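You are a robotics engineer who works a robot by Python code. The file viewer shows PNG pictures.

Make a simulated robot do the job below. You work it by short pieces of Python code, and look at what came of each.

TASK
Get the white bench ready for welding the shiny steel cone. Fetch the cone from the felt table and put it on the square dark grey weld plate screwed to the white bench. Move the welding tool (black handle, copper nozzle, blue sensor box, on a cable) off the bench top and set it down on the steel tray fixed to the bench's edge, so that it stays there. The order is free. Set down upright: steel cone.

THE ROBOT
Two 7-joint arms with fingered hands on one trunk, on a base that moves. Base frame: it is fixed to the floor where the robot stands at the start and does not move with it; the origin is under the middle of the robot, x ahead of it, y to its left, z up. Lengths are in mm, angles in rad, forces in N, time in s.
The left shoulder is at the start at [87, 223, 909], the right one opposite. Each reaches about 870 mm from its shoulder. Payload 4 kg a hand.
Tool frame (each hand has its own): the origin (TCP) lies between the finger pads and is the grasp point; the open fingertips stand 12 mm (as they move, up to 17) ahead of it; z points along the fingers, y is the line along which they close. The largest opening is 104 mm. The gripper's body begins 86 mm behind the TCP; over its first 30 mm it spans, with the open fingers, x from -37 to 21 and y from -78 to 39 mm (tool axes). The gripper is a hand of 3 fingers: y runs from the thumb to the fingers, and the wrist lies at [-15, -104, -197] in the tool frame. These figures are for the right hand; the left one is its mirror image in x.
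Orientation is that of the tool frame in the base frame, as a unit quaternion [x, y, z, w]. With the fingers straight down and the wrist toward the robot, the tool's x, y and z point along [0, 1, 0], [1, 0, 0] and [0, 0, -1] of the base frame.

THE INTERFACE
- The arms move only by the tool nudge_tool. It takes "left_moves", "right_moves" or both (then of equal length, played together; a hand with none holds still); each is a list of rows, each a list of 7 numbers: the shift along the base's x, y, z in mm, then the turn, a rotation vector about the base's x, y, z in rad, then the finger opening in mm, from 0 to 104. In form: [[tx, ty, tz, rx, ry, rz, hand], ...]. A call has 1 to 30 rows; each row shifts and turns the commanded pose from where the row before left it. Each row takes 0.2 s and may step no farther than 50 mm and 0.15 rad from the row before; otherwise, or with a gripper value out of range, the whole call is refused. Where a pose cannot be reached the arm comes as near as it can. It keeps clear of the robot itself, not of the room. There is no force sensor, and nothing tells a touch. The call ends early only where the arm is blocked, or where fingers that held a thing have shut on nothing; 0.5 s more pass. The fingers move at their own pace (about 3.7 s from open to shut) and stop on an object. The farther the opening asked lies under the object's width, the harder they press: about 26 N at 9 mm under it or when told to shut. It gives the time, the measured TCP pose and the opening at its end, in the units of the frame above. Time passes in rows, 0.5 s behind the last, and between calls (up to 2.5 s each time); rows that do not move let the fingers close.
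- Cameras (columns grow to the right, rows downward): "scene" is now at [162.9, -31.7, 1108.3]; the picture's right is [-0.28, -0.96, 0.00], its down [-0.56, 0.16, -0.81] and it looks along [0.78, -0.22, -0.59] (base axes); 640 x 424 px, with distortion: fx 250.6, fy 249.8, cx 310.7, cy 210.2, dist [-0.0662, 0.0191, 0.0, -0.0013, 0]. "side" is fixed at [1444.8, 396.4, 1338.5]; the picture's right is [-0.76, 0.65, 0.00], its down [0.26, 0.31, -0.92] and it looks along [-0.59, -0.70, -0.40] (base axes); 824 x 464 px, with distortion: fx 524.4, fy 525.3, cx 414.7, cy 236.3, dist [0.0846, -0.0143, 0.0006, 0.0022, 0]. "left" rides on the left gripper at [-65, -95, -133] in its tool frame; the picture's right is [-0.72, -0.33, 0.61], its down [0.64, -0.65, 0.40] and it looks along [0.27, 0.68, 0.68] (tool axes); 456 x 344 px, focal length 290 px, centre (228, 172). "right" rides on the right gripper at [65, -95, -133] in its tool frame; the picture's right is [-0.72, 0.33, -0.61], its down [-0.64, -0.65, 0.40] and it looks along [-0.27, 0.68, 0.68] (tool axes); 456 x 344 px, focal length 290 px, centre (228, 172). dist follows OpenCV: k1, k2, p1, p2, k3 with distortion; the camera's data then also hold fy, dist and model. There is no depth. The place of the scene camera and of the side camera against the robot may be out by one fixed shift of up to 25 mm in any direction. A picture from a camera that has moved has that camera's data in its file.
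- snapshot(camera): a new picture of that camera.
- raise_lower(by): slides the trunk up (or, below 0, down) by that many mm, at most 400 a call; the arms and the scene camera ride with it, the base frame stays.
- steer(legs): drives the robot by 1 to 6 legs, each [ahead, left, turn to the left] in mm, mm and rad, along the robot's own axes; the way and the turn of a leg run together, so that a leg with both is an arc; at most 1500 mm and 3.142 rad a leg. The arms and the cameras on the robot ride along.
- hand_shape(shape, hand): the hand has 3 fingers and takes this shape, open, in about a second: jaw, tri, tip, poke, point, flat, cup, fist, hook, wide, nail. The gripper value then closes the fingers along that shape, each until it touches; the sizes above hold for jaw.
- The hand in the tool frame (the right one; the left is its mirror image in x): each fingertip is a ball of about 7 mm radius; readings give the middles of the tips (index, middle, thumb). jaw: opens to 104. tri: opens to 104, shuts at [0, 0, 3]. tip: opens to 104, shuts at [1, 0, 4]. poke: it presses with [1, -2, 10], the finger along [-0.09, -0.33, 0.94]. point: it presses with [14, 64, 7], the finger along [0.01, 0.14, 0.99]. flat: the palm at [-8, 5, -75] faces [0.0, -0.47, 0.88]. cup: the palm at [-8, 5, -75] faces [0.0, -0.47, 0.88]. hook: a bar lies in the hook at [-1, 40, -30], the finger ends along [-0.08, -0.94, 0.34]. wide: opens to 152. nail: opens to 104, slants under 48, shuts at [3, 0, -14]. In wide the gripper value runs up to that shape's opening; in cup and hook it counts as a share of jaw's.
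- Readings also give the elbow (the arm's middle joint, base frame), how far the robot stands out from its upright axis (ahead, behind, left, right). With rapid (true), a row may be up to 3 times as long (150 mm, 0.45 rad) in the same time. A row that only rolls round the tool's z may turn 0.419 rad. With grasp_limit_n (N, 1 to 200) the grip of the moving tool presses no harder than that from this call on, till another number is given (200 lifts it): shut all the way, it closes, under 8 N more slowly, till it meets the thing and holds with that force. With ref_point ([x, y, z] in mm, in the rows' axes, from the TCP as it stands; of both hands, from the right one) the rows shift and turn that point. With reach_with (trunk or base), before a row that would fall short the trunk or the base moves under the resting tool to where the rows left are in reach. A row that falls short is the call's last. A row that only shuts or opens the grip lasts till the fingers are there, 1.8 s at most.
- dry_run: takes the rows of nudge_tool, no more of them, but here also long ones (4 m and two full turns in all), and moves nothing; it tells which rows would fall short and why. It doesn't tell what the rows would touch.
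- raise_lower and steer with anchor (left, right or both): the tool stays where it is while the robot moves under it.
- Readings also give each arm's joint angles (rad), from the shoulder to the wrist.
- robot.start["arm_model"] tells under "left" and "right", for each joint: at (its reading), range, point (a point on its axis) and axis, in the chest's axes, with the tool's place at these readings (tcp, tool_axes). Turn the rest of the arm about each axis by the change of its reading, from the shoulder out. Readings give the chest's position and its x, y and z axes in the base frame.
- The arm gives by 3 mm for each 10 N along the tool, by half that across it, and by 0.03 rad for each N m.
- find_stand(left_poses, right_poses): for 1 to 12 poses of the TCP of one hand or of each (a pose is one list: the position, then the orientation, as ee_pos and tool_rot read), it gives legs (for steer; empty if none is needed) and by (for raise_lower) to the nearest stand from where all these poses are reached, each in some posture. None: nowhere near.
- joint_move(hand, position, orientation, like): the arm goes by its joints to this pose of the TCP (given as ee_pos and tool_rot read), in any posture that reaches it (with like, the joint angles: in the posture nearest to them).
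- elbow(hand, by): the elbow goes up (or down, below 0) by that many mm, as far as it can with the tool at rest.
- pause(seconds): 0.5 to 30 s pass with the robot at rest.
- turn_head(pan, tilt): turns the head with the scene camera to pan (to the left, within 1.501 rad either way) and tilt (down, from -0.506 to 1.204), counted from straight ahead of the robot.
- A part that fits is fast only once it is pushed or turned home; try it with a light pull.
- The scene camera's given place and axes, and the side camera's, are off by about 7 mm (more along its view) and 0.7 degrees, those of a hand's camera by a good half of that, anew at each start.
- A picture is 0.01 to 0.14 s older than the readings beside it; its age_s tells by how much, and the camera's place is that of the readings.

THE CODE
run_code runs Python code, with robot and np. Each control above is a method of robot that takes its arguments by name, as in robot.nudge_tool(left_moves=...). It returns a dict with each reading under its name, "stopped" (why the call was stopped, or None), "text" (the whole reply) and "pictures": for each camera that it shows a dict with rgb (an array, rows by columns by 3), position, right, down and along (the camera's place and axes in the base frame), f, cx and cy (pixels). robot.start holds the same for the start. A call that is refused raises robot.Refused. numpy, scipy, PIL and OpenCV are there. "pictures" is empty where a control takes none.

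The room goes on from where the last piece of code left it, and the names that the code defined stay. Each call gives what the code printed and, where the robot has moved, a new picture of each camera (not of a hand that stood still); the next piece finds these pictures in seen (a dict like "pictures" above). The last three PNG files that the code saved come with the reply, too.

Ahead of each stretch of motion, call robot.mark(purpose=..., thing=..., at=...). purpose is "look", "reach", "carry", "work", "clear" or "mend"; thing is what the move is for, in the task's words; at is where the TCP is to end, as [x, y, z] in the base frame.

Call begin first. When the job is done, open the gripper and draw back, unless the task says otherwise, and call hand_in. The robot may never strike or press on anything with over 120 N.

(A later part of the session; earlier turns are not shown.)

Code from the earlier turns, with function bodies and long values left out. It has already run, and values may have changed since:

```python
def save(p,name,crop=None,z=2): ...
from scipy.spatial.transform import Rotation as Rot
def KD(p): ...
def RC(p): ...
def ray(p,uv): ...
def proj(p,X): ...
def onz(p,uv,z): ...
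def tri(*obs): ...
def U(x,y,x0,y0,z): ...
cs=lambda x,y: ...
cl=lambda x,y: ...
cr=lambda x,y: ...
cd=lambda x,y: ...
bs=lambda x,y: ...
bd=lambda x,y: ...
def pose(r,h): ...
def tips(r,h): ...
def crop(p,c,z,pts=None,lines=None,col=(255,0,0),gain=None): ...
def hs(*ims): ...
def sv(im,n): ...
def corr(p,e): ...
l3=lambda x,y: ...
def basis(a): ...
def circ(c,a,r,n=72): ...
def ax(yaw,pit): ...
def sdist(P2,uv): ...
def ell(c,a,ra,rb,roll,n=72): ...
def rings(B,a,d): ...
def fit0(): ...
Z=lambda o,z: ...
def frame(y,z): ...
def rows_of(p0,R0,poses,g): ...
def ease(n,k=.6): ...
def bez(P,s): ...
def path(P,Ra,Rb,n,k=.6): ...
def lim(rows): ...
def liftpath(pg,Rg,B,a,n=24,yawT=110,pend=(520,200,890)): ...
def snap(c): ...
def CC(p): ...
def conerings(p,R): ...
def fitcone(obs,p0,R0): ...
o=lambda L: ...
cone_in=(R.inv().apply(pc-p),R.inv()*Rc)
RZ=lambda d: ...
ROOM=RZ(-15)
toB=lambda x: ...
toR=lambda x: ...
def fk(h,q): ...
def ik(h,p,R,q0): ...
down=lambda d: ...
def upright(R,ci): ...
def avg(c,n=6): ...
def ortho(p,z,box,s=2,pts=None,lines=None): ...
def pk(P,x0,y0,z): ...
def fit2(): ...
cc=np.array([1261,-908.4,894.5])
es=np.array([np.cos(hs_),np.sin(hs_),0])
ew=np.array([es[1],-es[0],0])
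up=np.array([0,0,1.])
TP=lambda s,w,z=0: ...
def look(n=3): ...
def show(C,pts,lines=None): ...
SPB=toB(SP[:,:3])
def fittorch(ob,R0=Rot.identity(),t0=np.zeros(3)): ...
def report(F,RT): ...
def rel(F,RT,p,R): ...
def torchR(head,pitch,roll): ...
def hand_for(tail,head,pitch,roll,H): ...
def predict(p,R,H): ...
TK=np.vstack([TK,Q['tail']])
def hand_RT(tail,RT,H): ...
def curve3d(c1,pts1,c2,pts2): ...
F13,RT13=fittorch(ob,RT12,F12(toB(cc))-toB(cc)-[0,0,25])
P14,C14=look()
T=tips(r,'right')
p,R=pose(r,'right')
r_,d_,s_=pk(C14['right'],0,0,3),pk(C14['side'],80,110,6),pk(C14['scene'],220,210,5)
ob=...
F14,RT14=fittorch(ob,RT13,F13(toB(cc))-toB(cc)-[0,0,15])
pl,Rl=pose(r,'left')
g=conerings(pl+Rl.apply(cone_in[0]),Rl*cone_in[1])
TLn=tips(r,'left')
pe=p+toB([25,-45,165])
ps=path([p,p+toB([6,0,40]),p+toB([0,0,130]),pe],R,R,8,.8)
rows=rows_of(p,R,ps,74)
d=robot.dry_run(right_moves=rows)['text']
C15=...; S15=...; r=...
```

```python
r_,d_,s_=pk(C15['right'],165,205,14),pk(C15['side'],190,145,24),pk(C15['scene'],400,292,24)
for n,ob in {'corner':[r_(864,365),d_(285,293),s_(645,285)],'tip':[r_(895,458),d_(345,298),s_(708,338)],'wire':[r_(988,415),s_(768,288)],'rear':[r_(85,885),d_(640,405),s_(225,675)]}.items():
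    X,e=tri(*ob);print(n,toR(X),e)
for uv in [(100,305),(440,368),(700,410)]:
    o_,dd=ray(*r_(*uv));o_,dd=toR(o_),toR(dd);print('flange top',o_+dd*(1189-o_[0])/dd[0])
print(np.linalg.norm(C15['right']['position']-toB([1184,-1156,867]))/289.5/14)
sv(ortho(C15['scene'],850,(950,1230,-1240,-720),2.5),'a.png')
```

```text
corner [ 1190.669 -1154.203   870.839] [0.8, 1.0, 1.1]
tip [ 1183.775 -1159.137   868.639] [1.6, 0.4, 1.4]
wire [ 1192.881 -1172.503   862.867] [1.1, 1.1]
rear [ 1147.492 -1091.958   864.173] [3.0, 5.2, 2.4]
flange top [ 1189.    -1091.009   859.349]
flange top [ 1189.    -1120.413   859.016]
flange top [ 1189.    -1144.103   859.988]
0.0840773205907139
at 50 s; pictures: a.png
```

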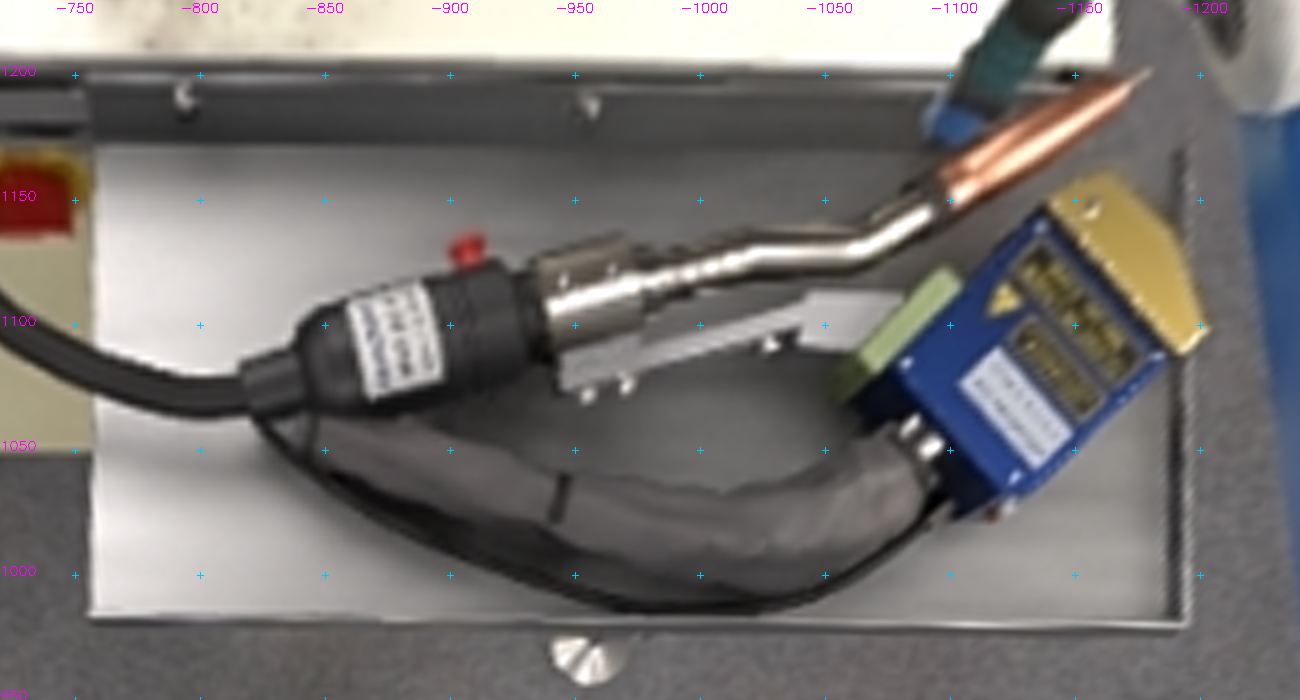

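```python
p,R=pose(r,'right')
pt=F14(toB(TP(-139,0)));print(toR(pt));pt=pt+toB([1.5,-1,2.5])
Rt2=ROOM*down(12)
ps=path([p,p+toB([-30,170,0]),pt+[0,0,130],pt+[0,0,50],pt],R,Rt2,13)
rows=rows_of(p,R,ps,np.r_[np.linspace(70,44,7),[44]*5,40])+[[0,0,0,0,0,0,0]];print(lim(rows),[toR(q).round().tolist() for q,_ in ps])
mv=[[*map(float,toB([45,-12,-8])),0,0,-0.15,0],[0,0,130,0,0,0,50]]
d=robot.dry_run(right_moves=rows+mv)['text'];print(d)
if d.startswith('every row'):
    robot.mark(purpose="mend",thing="welding tool",at=pt.tolist())
    r=robot.nudge_tool(right_moves=rows,grasp_limit_n=18);print(r['text'])
    P16,C16=look();S16=r;T=tips(r,'right');print(toR(T))
    show(C16,T)
```

```text
[1070.511 -814.382  853.508]
(14, np.float64(39.9), np.float64(0.067)) [[1128.0, -1032.0, 998.0], [1121.0, -997.0, 997.0], [1113.0, -958.0, 995.0], [1104.0, -920.0, 990.0], [1095.0, -887.0, 982.0], [1087.0, -860.0, 969.0], [1081.0, -840.0, 953.0], [1076.0, -827.0, 934.0], [1074.0, -820.0, 914.0], [1073.0, -817.0, 894.0], [1072.0, -816.0, 877.0], [1072.0, -815.0, 864.0], [1072.0, -815.0, 856.0]]
every row is in reach
right fingertips at the last pose, as now bent (base frame): [[909.0, -1091.0, 974.0], [905.0, -1109.0, 974.0], [820.0, -1080.0, 974.0]]
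t: 54.6
left_ee_pos: [901.9, -747.9, 1271.6]
left_tool_rot: [0.284, 0.851, -0.143, 0.418]
left_grip_width: 34.7
left_shape: jaw
left_fingertips: [[-5.4, 24.5, 3.8], [10.8, 26.6, 3.5], [-1.1, -27.5, 3.6]]
left_joint angles: [0.789, 1.26, -0.293, 2.512, 0.799, -1.688, 2.337]
left_elbow: [621.7, -451.4, 1251.5]
right_ee_pos: [823.7, -1064.9, 856.1]
right_tool_rot: [0.727, 0.687, 0.002, -0.002]
right_grip_width: 15.0
right_shape: jaw
right_fingertips: [[6.8, 12.0, 4.8], [-11.4, 16.0, 3.5], [2.6, -17.3, 2.6]]
right_joint angles: [0.082, 0.499, -0.693, 2.15, -0.068, -1.45, 0.92]
right_elbow: [508.9, -1314.9, 994.4]
right joints allow a turn about the tool's z of: [1.222, -4.538]
trunk travel left (down, up): [-695.0, 245.0]
robot x, y, heading: [387.6, -955.2, 0.012]
stands out: [551.0, 330.0, 575.0, 436.0]
chest position: [388.8, -954.8, 1279.0]
chest axes: [[0.9999, 0.0117, -0.0028], [-0.0117, 0.9999, -0.0011], [0.0028, 0.0011, 1.0]]
head pan, tilt: [-0.279, 0.625]
[[1081.606 -806.296  851.337]
 [1089.232 -823.306  852.533]
 [1053.779 -816.391  853.518]]
at 55 s; pictures: scene, right, side, a.png, b.png, c.png
```

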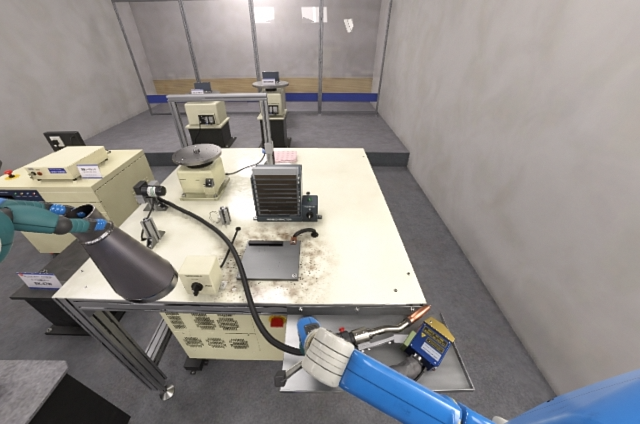

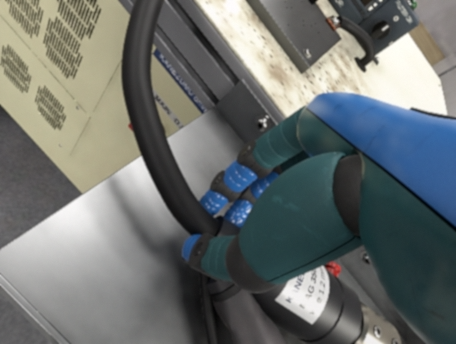

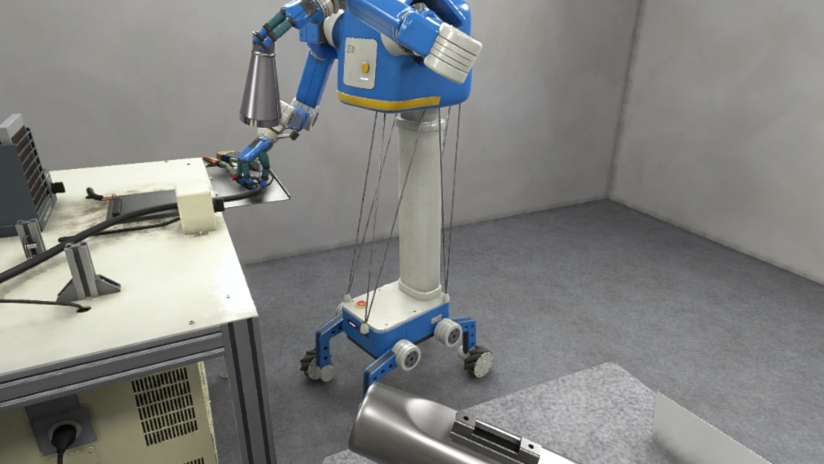

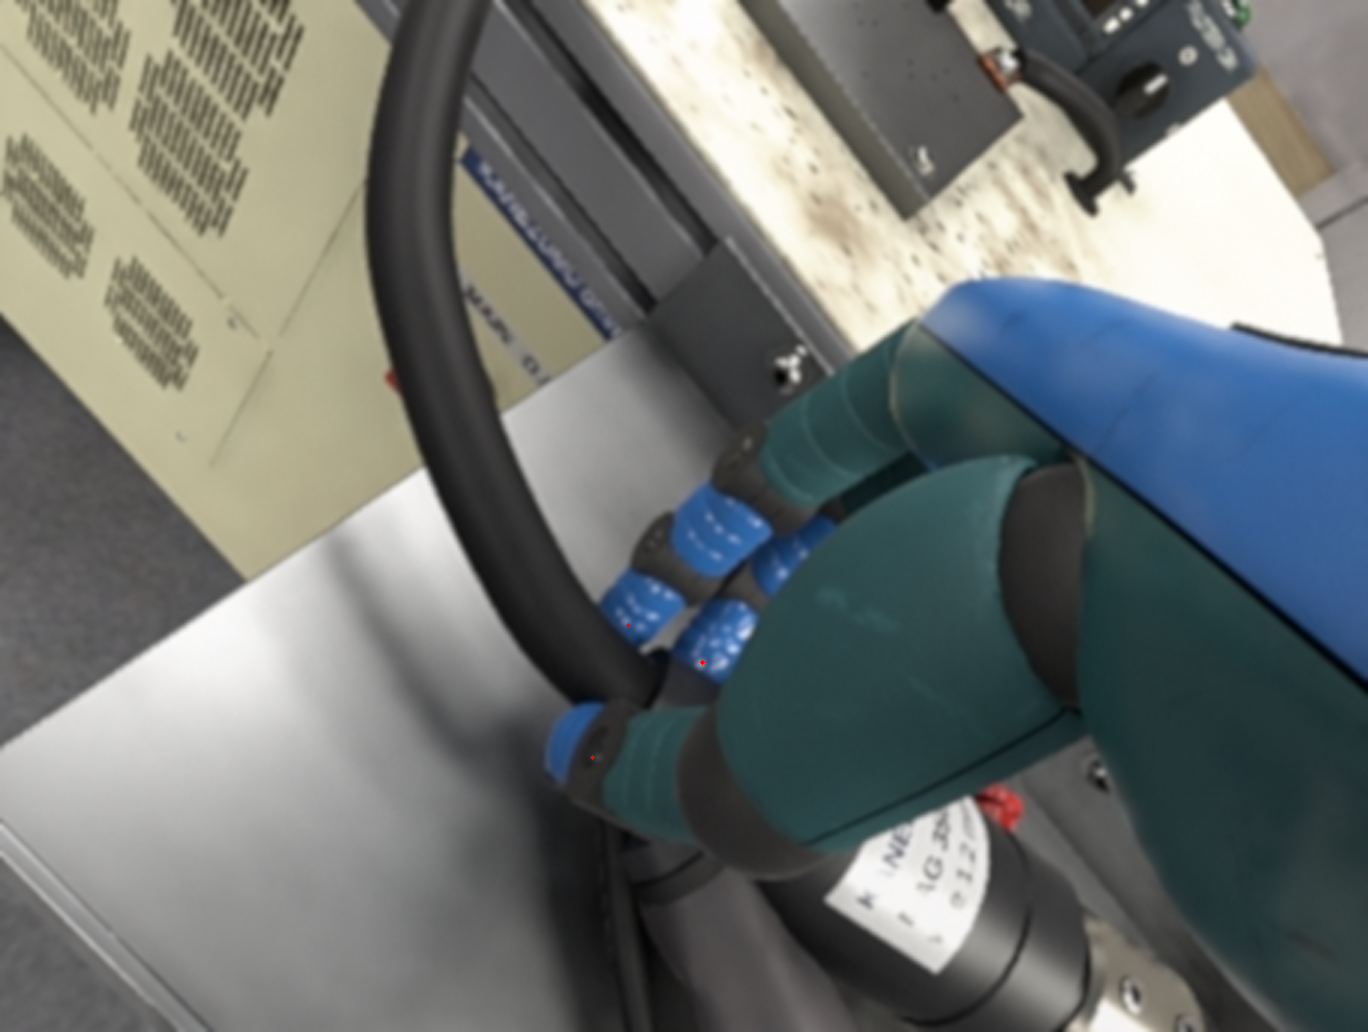

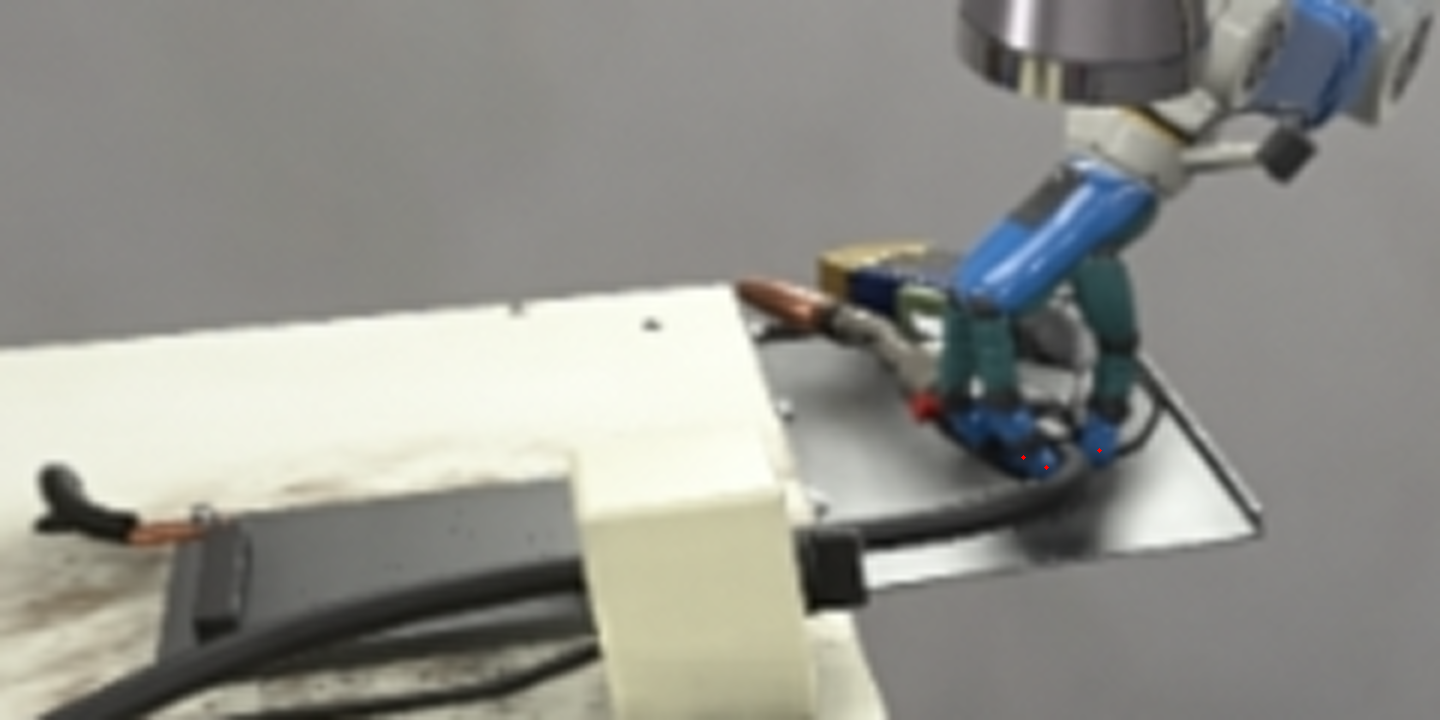

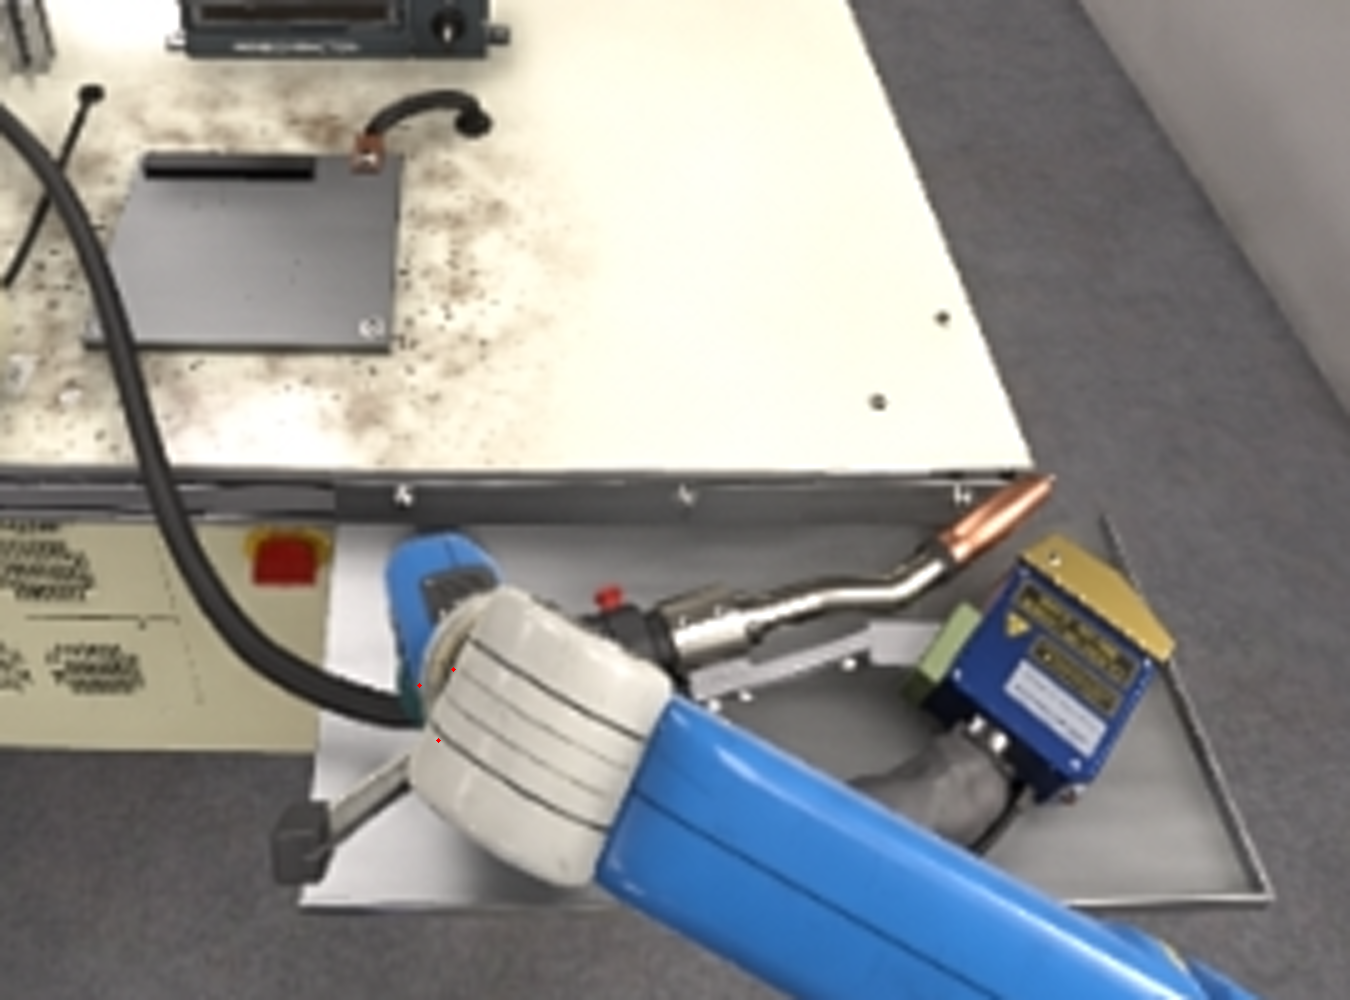

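```python
p,R=pose(r,'right')
ps=path([p,p+toB([16,-10,-2]),p+toB([43,-13,-10])],R,RZ(-10)*R,8,.7)
rows=rows_of(p,R,ps,0)
robot.mark(purpose="mend",thing="welding tool",at=ps[-1][0].tolist())
r=robot.nudge_tool(right_moves=rows);print(r['text'])
P17,C17=look();S17=r;T=tips(r,'right');print(toR(T))
show(C17,T)
```

```text
t: 56.7
left_ee_pos: [898.4, -747.1, 1271.6]
left_tool_rot: [0.284, 0.85, -0.143, 0.42]
left_grip_width: 34.7
left_shape: jaw
left_fingertips: [[-5.4, 24.5, 3.8], [10.8, 26.6, 3.5], [-1.1, -27.5, 3.6]]
left_joint angles: [0.791, 1.257, -0.3, 2.51, 0.794, -1.686, 2.337]
left_elbow: [619.7, -450.8, 1252.9]
right_ee_pos: [857.2, -1085.6, 850.5]
right_tool_rot: [0.783, 0.623, 0.002, -0.004]
right_grip_width: 11.6
right_shape: jaw
right_fingertips: [[6.5, 5.6, 3.1], [-10.5, 11.0, 2.1], [-0.1, -20.9, 4.6]]
right_joint angles: [0.131, 0.456, -0.63, 2.039, -0.08, -1.484, 0.998]
right_elbow: [529.3, -1302.0, 993.6]
right joints allow a turn about the tool's z of: [1.222, -4.363]
trunk travel left (down, up): [-695.0, 245.0]
robot x, y, heading: [387.5, -955.2, 0.012]
stands out: [547.0, 330.0, 576.0, 421.0]
chest position: [383.5, -952.6, 1280.4]
chest axes: [[0.9999, 0.0117, 0.0014], [-0.0117, 0.9999, -0.0026], [-0.0014, 0.0026, 1.0]]
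head pan, tilt: [-0.279, 0.625]
[[1114.321 -820.032  847.432]
 [1120.319 -836.839  848.274]
 [1088.064 -827.548  845.978]]
at 57 s; pictures: scene, right, left, side, a.png, b.png, c.png
```

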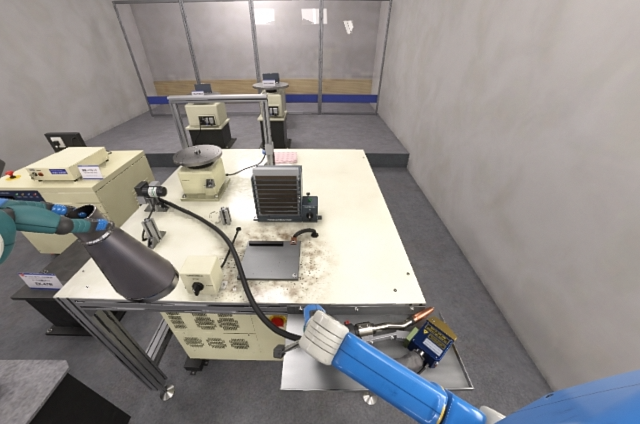

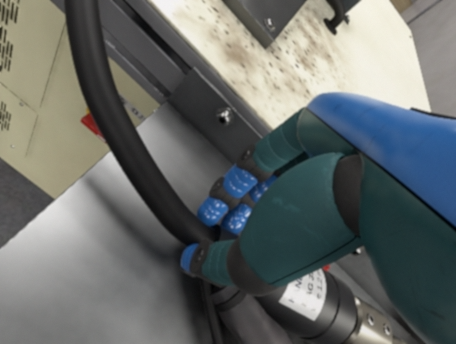

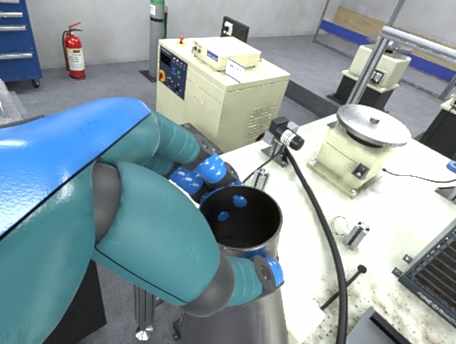

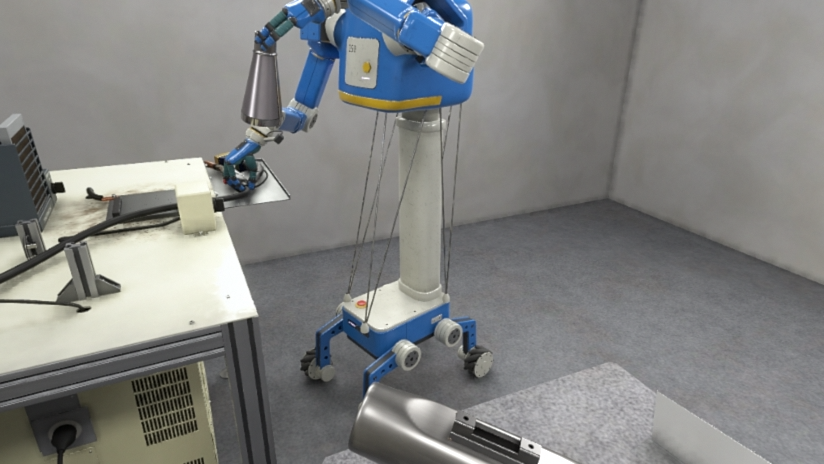

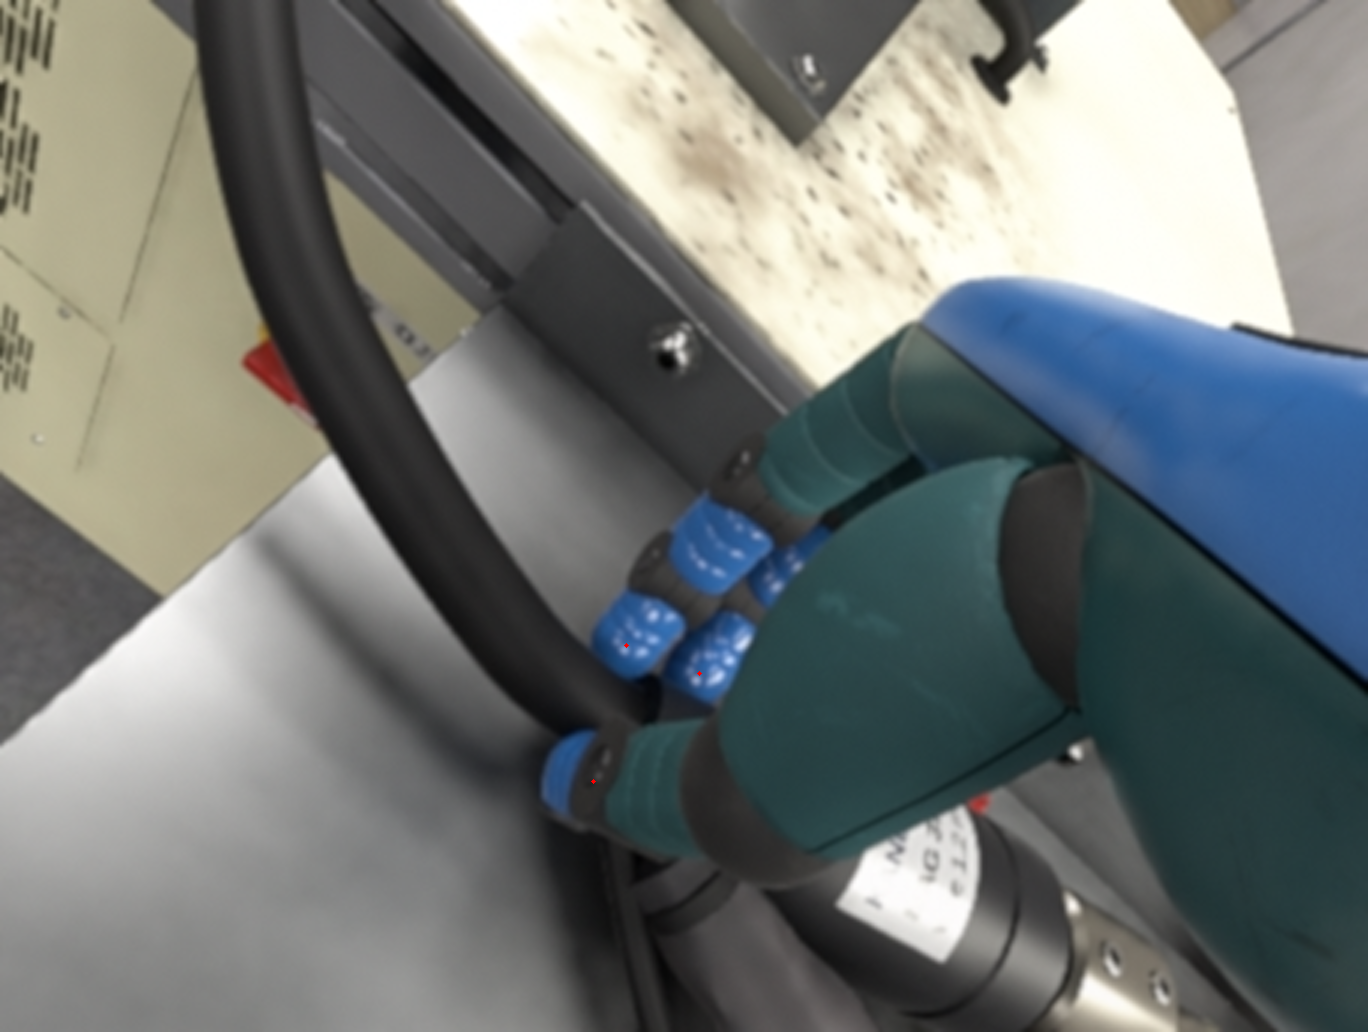

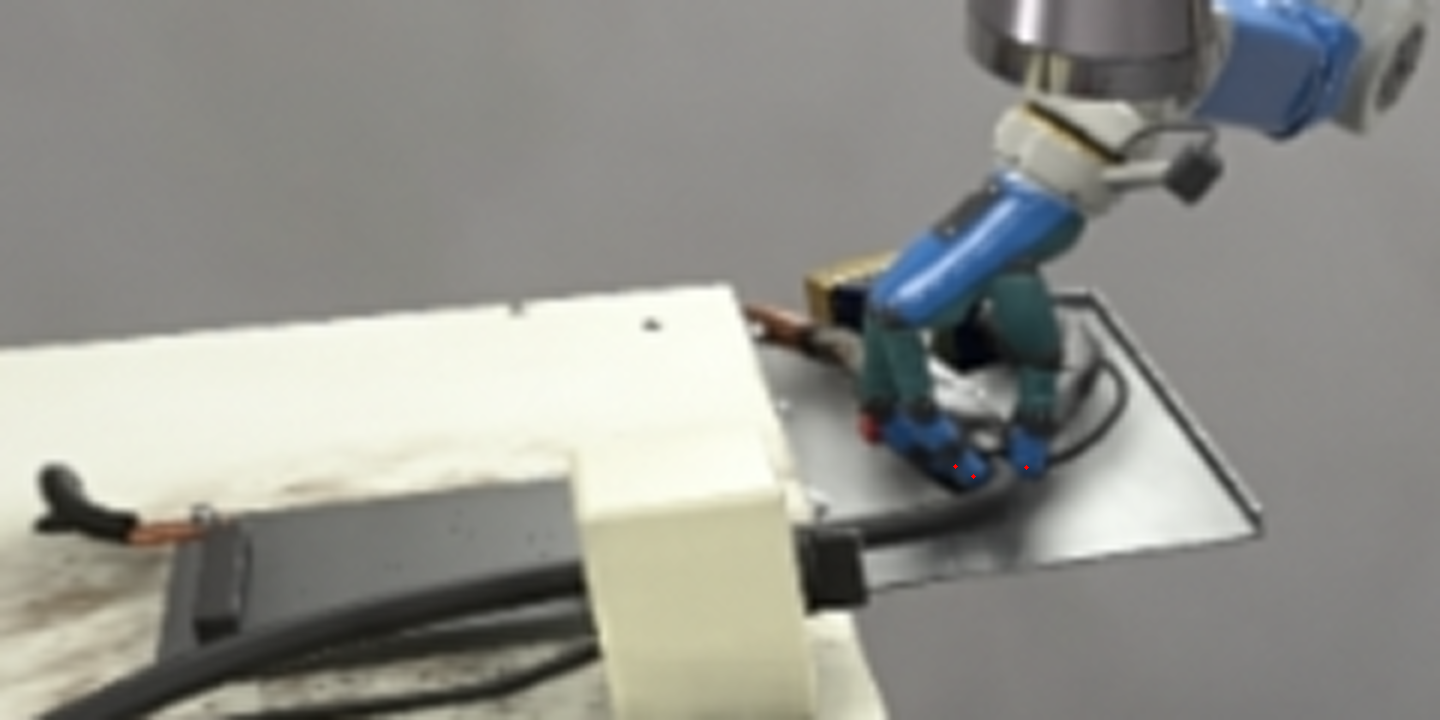

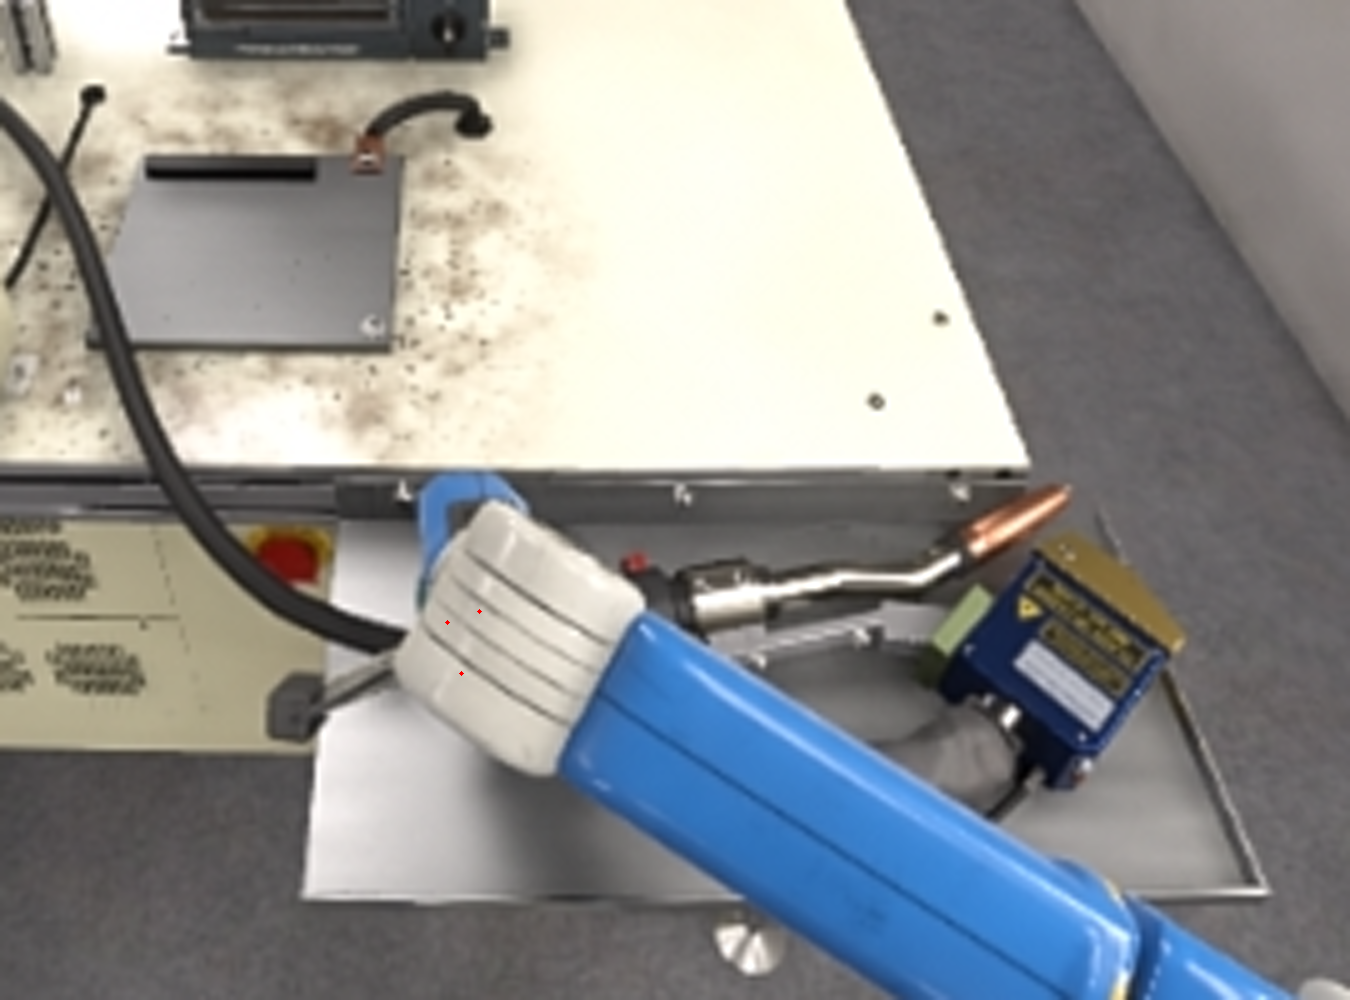

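```python
p,R=pose(r,'right')
robot.mark(purpose="clear",thing="welding tool",at=toB([1140,-1000,1000]).tolist())
rows=[[*map(float,toB([-1.8,0.2,0.8])),0,0,0,float(g)] for g in (12,17,22,28,34,40,46)]
r=robot.nudge_tool(right_moves=rows);print(r['text'])
P18,C18=look();S18=r;T=tips(r,'right');print(toR(T))
show(C18,T)
```

```text
t: 58.7
left_ee_pos: [902.4, -748.3, 1271.7]
left_tool_rot: [0.285, 0.85, -0.143, 0.419]
left_grip_width: 34.7
left_shape: jaw
left_fingertips: [[-5.4, 24.5, 3.8], [10.8, 26.6, 3.5], [-1.1, -27.5, 3.6]]
left_joint angles: [0.787, 1.26, -0.293, 2.513, 0.799, -1.686, 2.337]
left_elbow: [618.9, -450.3, 1252.3]
right_ee_pos: [850.9, -1083.8, 851.3]
right_tool_rot: [0.783, 0.622, 0.001, 0.001]
right_grip_width: 46.9
right_shape: jaw
right_fingertips: [[5.9, 30.4, 3.9], [-10.5, 29.3, 3.2], [-0.9, -32.5, 2.4]]
right_joint angles: [0.113, 0.452, -0.646, 2.068, -0.115, -1.503, 1.009]
right_elbow: [523.0, -1302.2, 990.1]
right joints allow a turn about the tool's z of: [1.047, -4.538]
trunk travel left (down, up): [-695.0, 245.0]
robot x, y, heading: [387.6, -955.2, 0.012]
stands out: [551.0, 330.0, 575.0, 421.0]
chest position: [388.1, -954.5, 1278.8]
chest axes: [[0.9999, 0.0117, -0.0024], [-0.0117, 0.9999, -0.001], [0.0024, 0.001, 1.0]]
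head pan, tilt: [-0.279, 0.625]
[[1132.61  -819.721  847.487]
 [1132.06  -836.149  848.179]
 [1069.97  -828.632  848.808]]
at 59 s; pictures: scene, right, left, side, a.png, b.png, c.png
```

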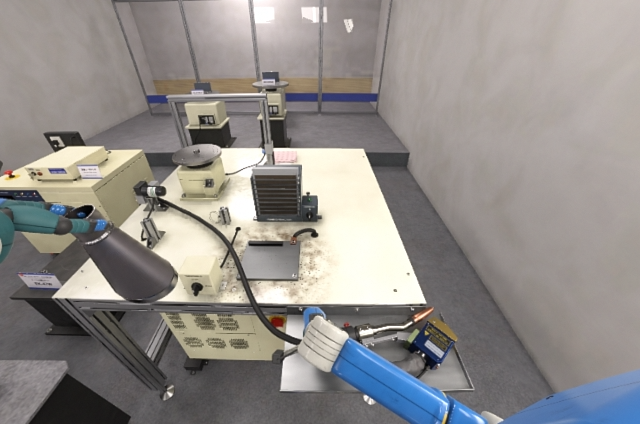

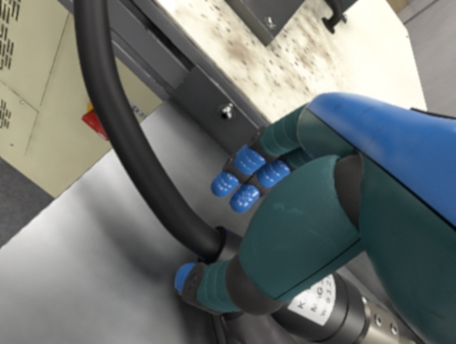

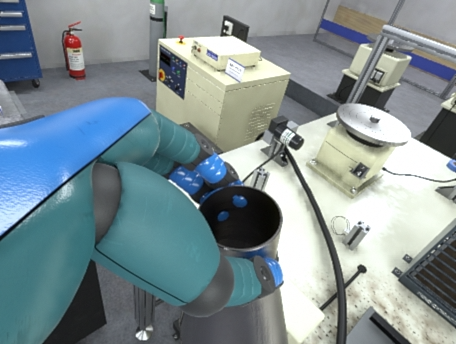

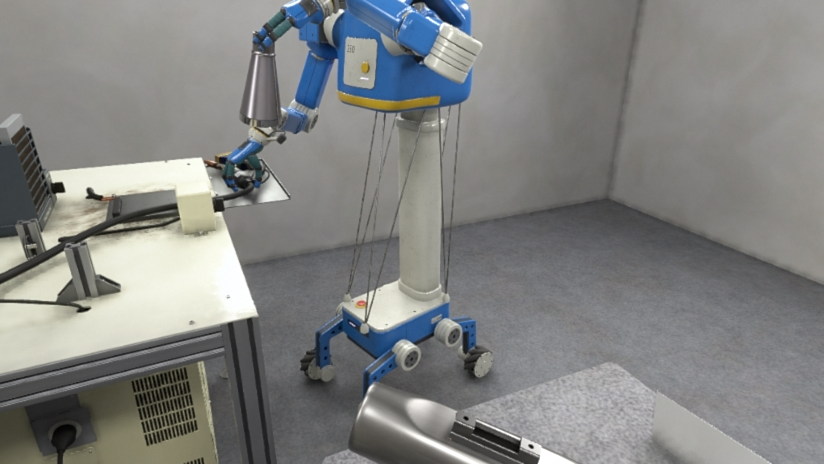

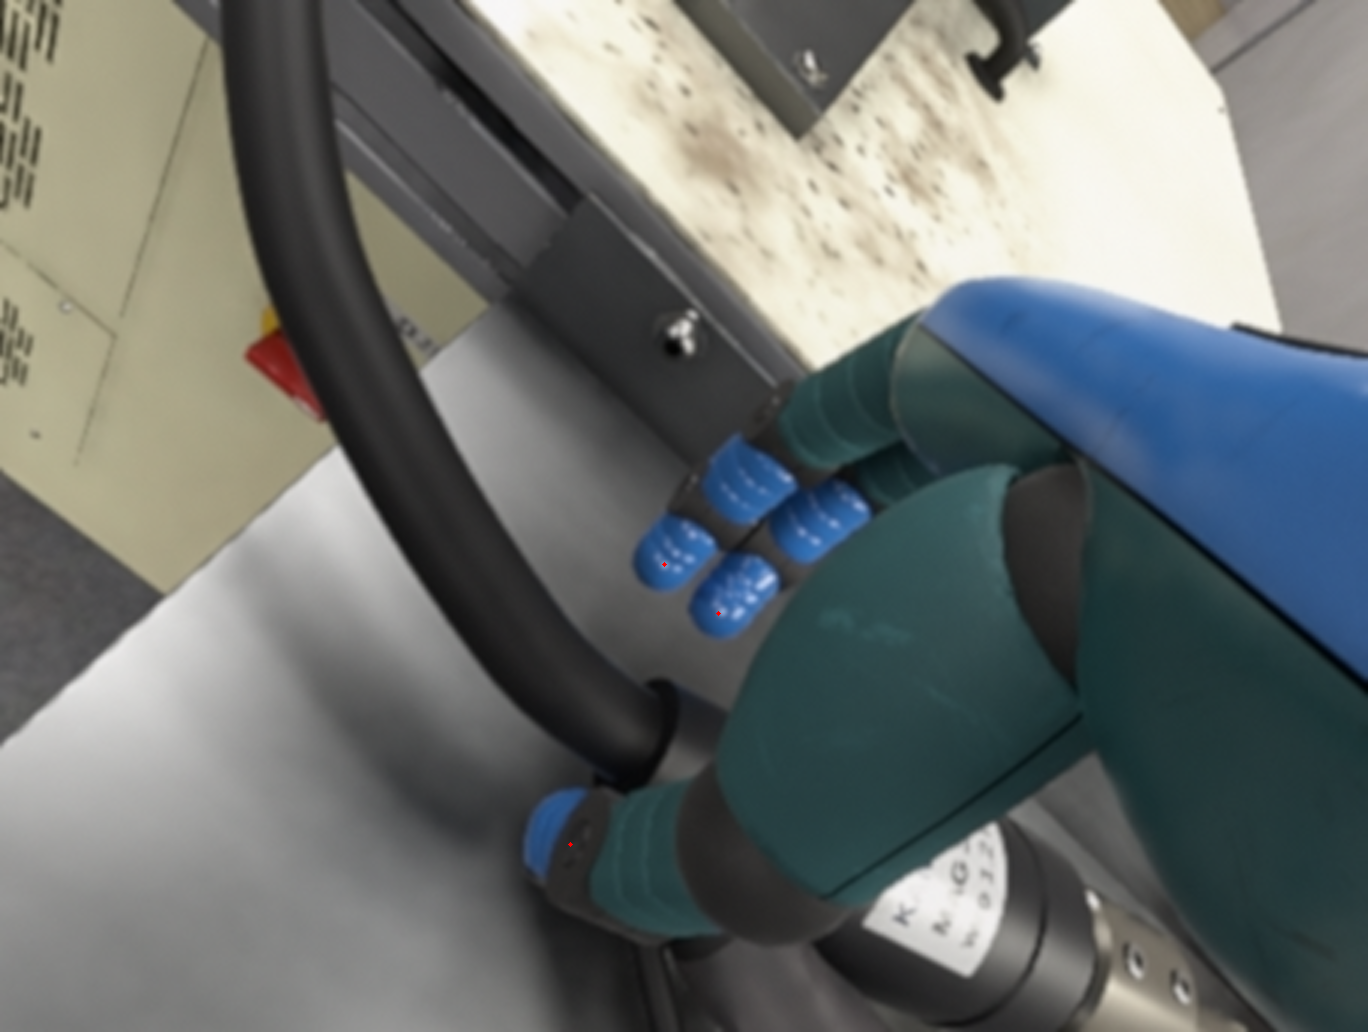

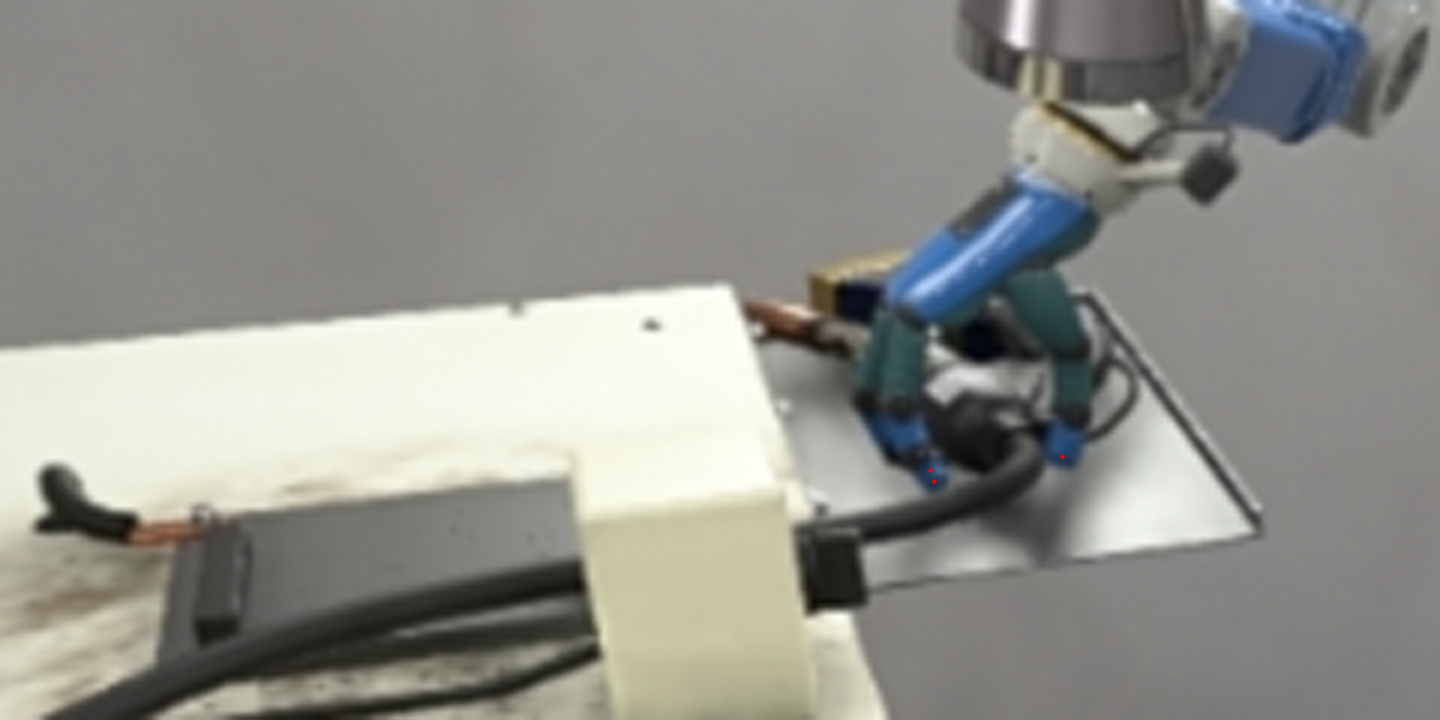

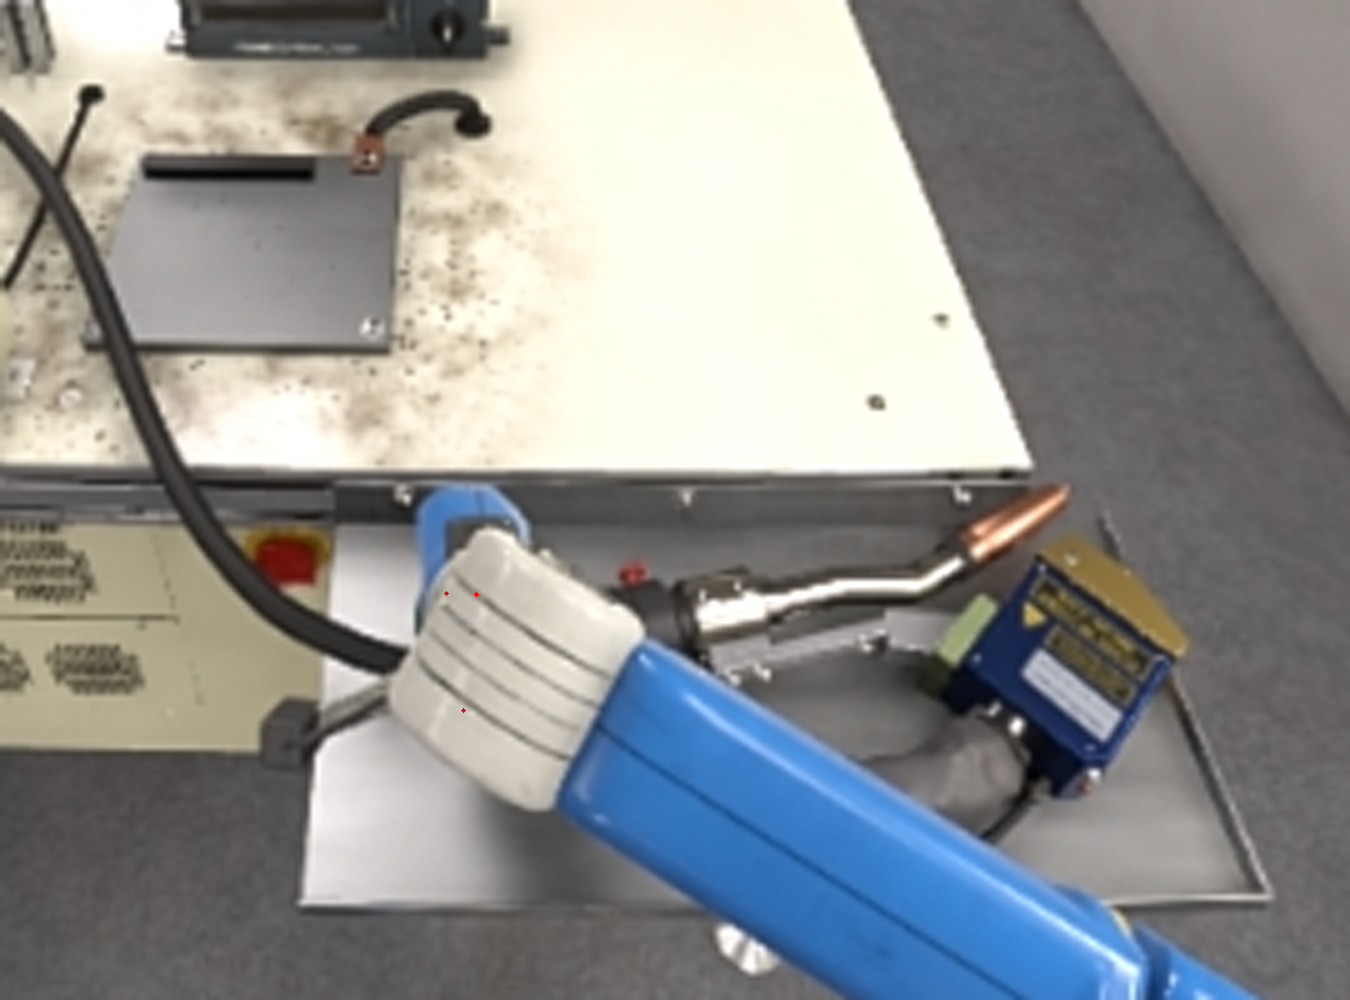

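```python
p,R=pose(r,'right')
pe=toB([1135,-1070,1000]);Re=pose(S15,'right')[1]
w=(Re*R.inv()).as_rotvec()
ps=[(bez([p,p+toB([-8,0,70]),p+toB([-5,0,160]),pe],s),Rot.from_rotvec(w*s*s)*R) for s in ease(11,.9)]
rows=rows_of(p,R,ps,np.linspace(50,74,11));print(lim(rows))
d=robot.dry_run(right_moves=rows)['text'];print(d)
if d.startswith('every row'):
    robot.mark(purpose="clear",thing="welding tool",at=pe.tolist())
    r=robot.nudge_tool(right_moves=rows);print(r['text'])
    P19,C19=look(5);S19=r
    sv(hs(crop(C19['right'],(140,190,260,300),7,gain=.8),crop(C19['side'],(190,140,300,215),7)),'a.png')
    sv(hs(crop(C19['left'],(140,140,320,344),4),crop(C19['side'],(220,10,320,140),6)),'b.png')
    sv(hs(crop(C19['scene'],(60,195,190,310),6),crop(C19['scene'],(270,290,480,400),4)),'c.png')
```

```text
(11, np.float64(51.7), np.float64(0.086))
every row is in reach
right fingertips at the last pose, as now bent (base frame): [[846.0, -1343.0, 997.0], [835.0, -1355.0, 995.0], [793.0, -1307.0, 997.0]]
Traceback (most recent call last):
  File "code41", line 10, in <module>
    r=robot.nudge_tool(right_moves=rows);print(r['text'])
Refused: row 9 steps farther than a row can; nothing moved
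at 59 s; pictures: scene, side
```

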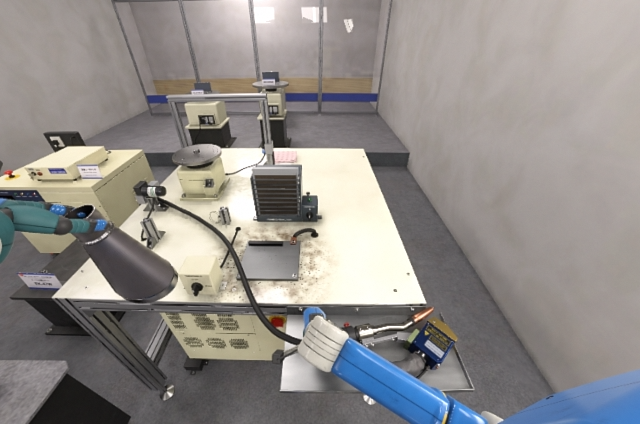

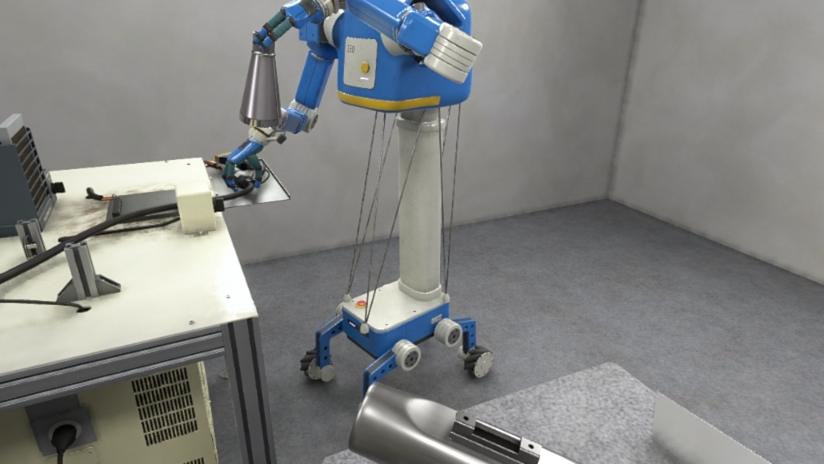

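```python
ps=[(bez([p,p+toB([-8,0,70]),p+toB([-5,0,160]),pe],s),Rot.from_rotvec(w*s*s)*R) for s in ease(13,.9)]
rows=rows_of(p,R,ps,np.linspace(50,74,13));print(lim(rows))
r=robot.nudge_tool(right_moves=rows);print(r['text'])
P19,C19=look(5);S19=r
sv(hs(crop(C19['right'],(140,190,260,300),7,gain=.8),crop(C19['side'],(190,140,290,215),7)),'a.png')
sv(hs(crop(C19['left'],(140,140,320,344),4),crop(C19['side'],(220,10,320,140),6)),'b.png')
sv(hs(crop(C19['scene'],(60,195,190,310),6),crop(C19['scene'],(290,290,480,400),4)),'c.png')
```

```text
(13, np.float64(43.8), np.float64(0.072))
t: 61.7
left_ee_pos: [900.8, -749.9, 1272.2]
left_tool_rot: [0.285, 0.85, -0.143, 0.419]
left_grip_width: 34.7
left_shape: jaw
left_fingertips: [[-5.4, 24.5, 3.8], [10.8, 26.6, 3.5], [-1.1, -27.5, 3.6]]
left_joint angles: [0.789, 1.26, -0.293, 2.512, 0.799, -1.686, 2.337]
left_elbow: [619.5, -452.8, 1252.7]
right_ee_pos: [819.6, -1329.6, 1001.6]
right_tool_rot: [0.908, 0.415, 0.045, -0.016]
right_grip_width: 76.1
right_shape: jaw
right_fingertips: [[6.8, 44.1, 3.7], [-11.2, 44.5, 4.2], [-0.9, -44.6, 3.4]]
right_joint angles: [-0.094, 0.611, 0.178, 2.388, 0.26, -1.777, 0.901]
right_elbow: [458.1, -1368.1, 1018.9]
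right joints allow a turn about the tool's z of: [0.349, -4.363]
trunk travel left (down, up): [-695.0, 245.0]
robot x, y, heading: [387.6, -955.2, 0.012]
stands out: [551.0, 330.0, 574.0, 489.0]
chest position: [388.4, -955.7, 1278.6]
chest axes: [[0.9999, 0.0117, -0.0023], [-0.0117, 0.9999, 0.0], [0.0023, 0.0001, 1.0]]
head pan, tilt: [-0.279, 0.625]
at 62 s; pictures: scene, right, side, a.png, b.png, c.png
```

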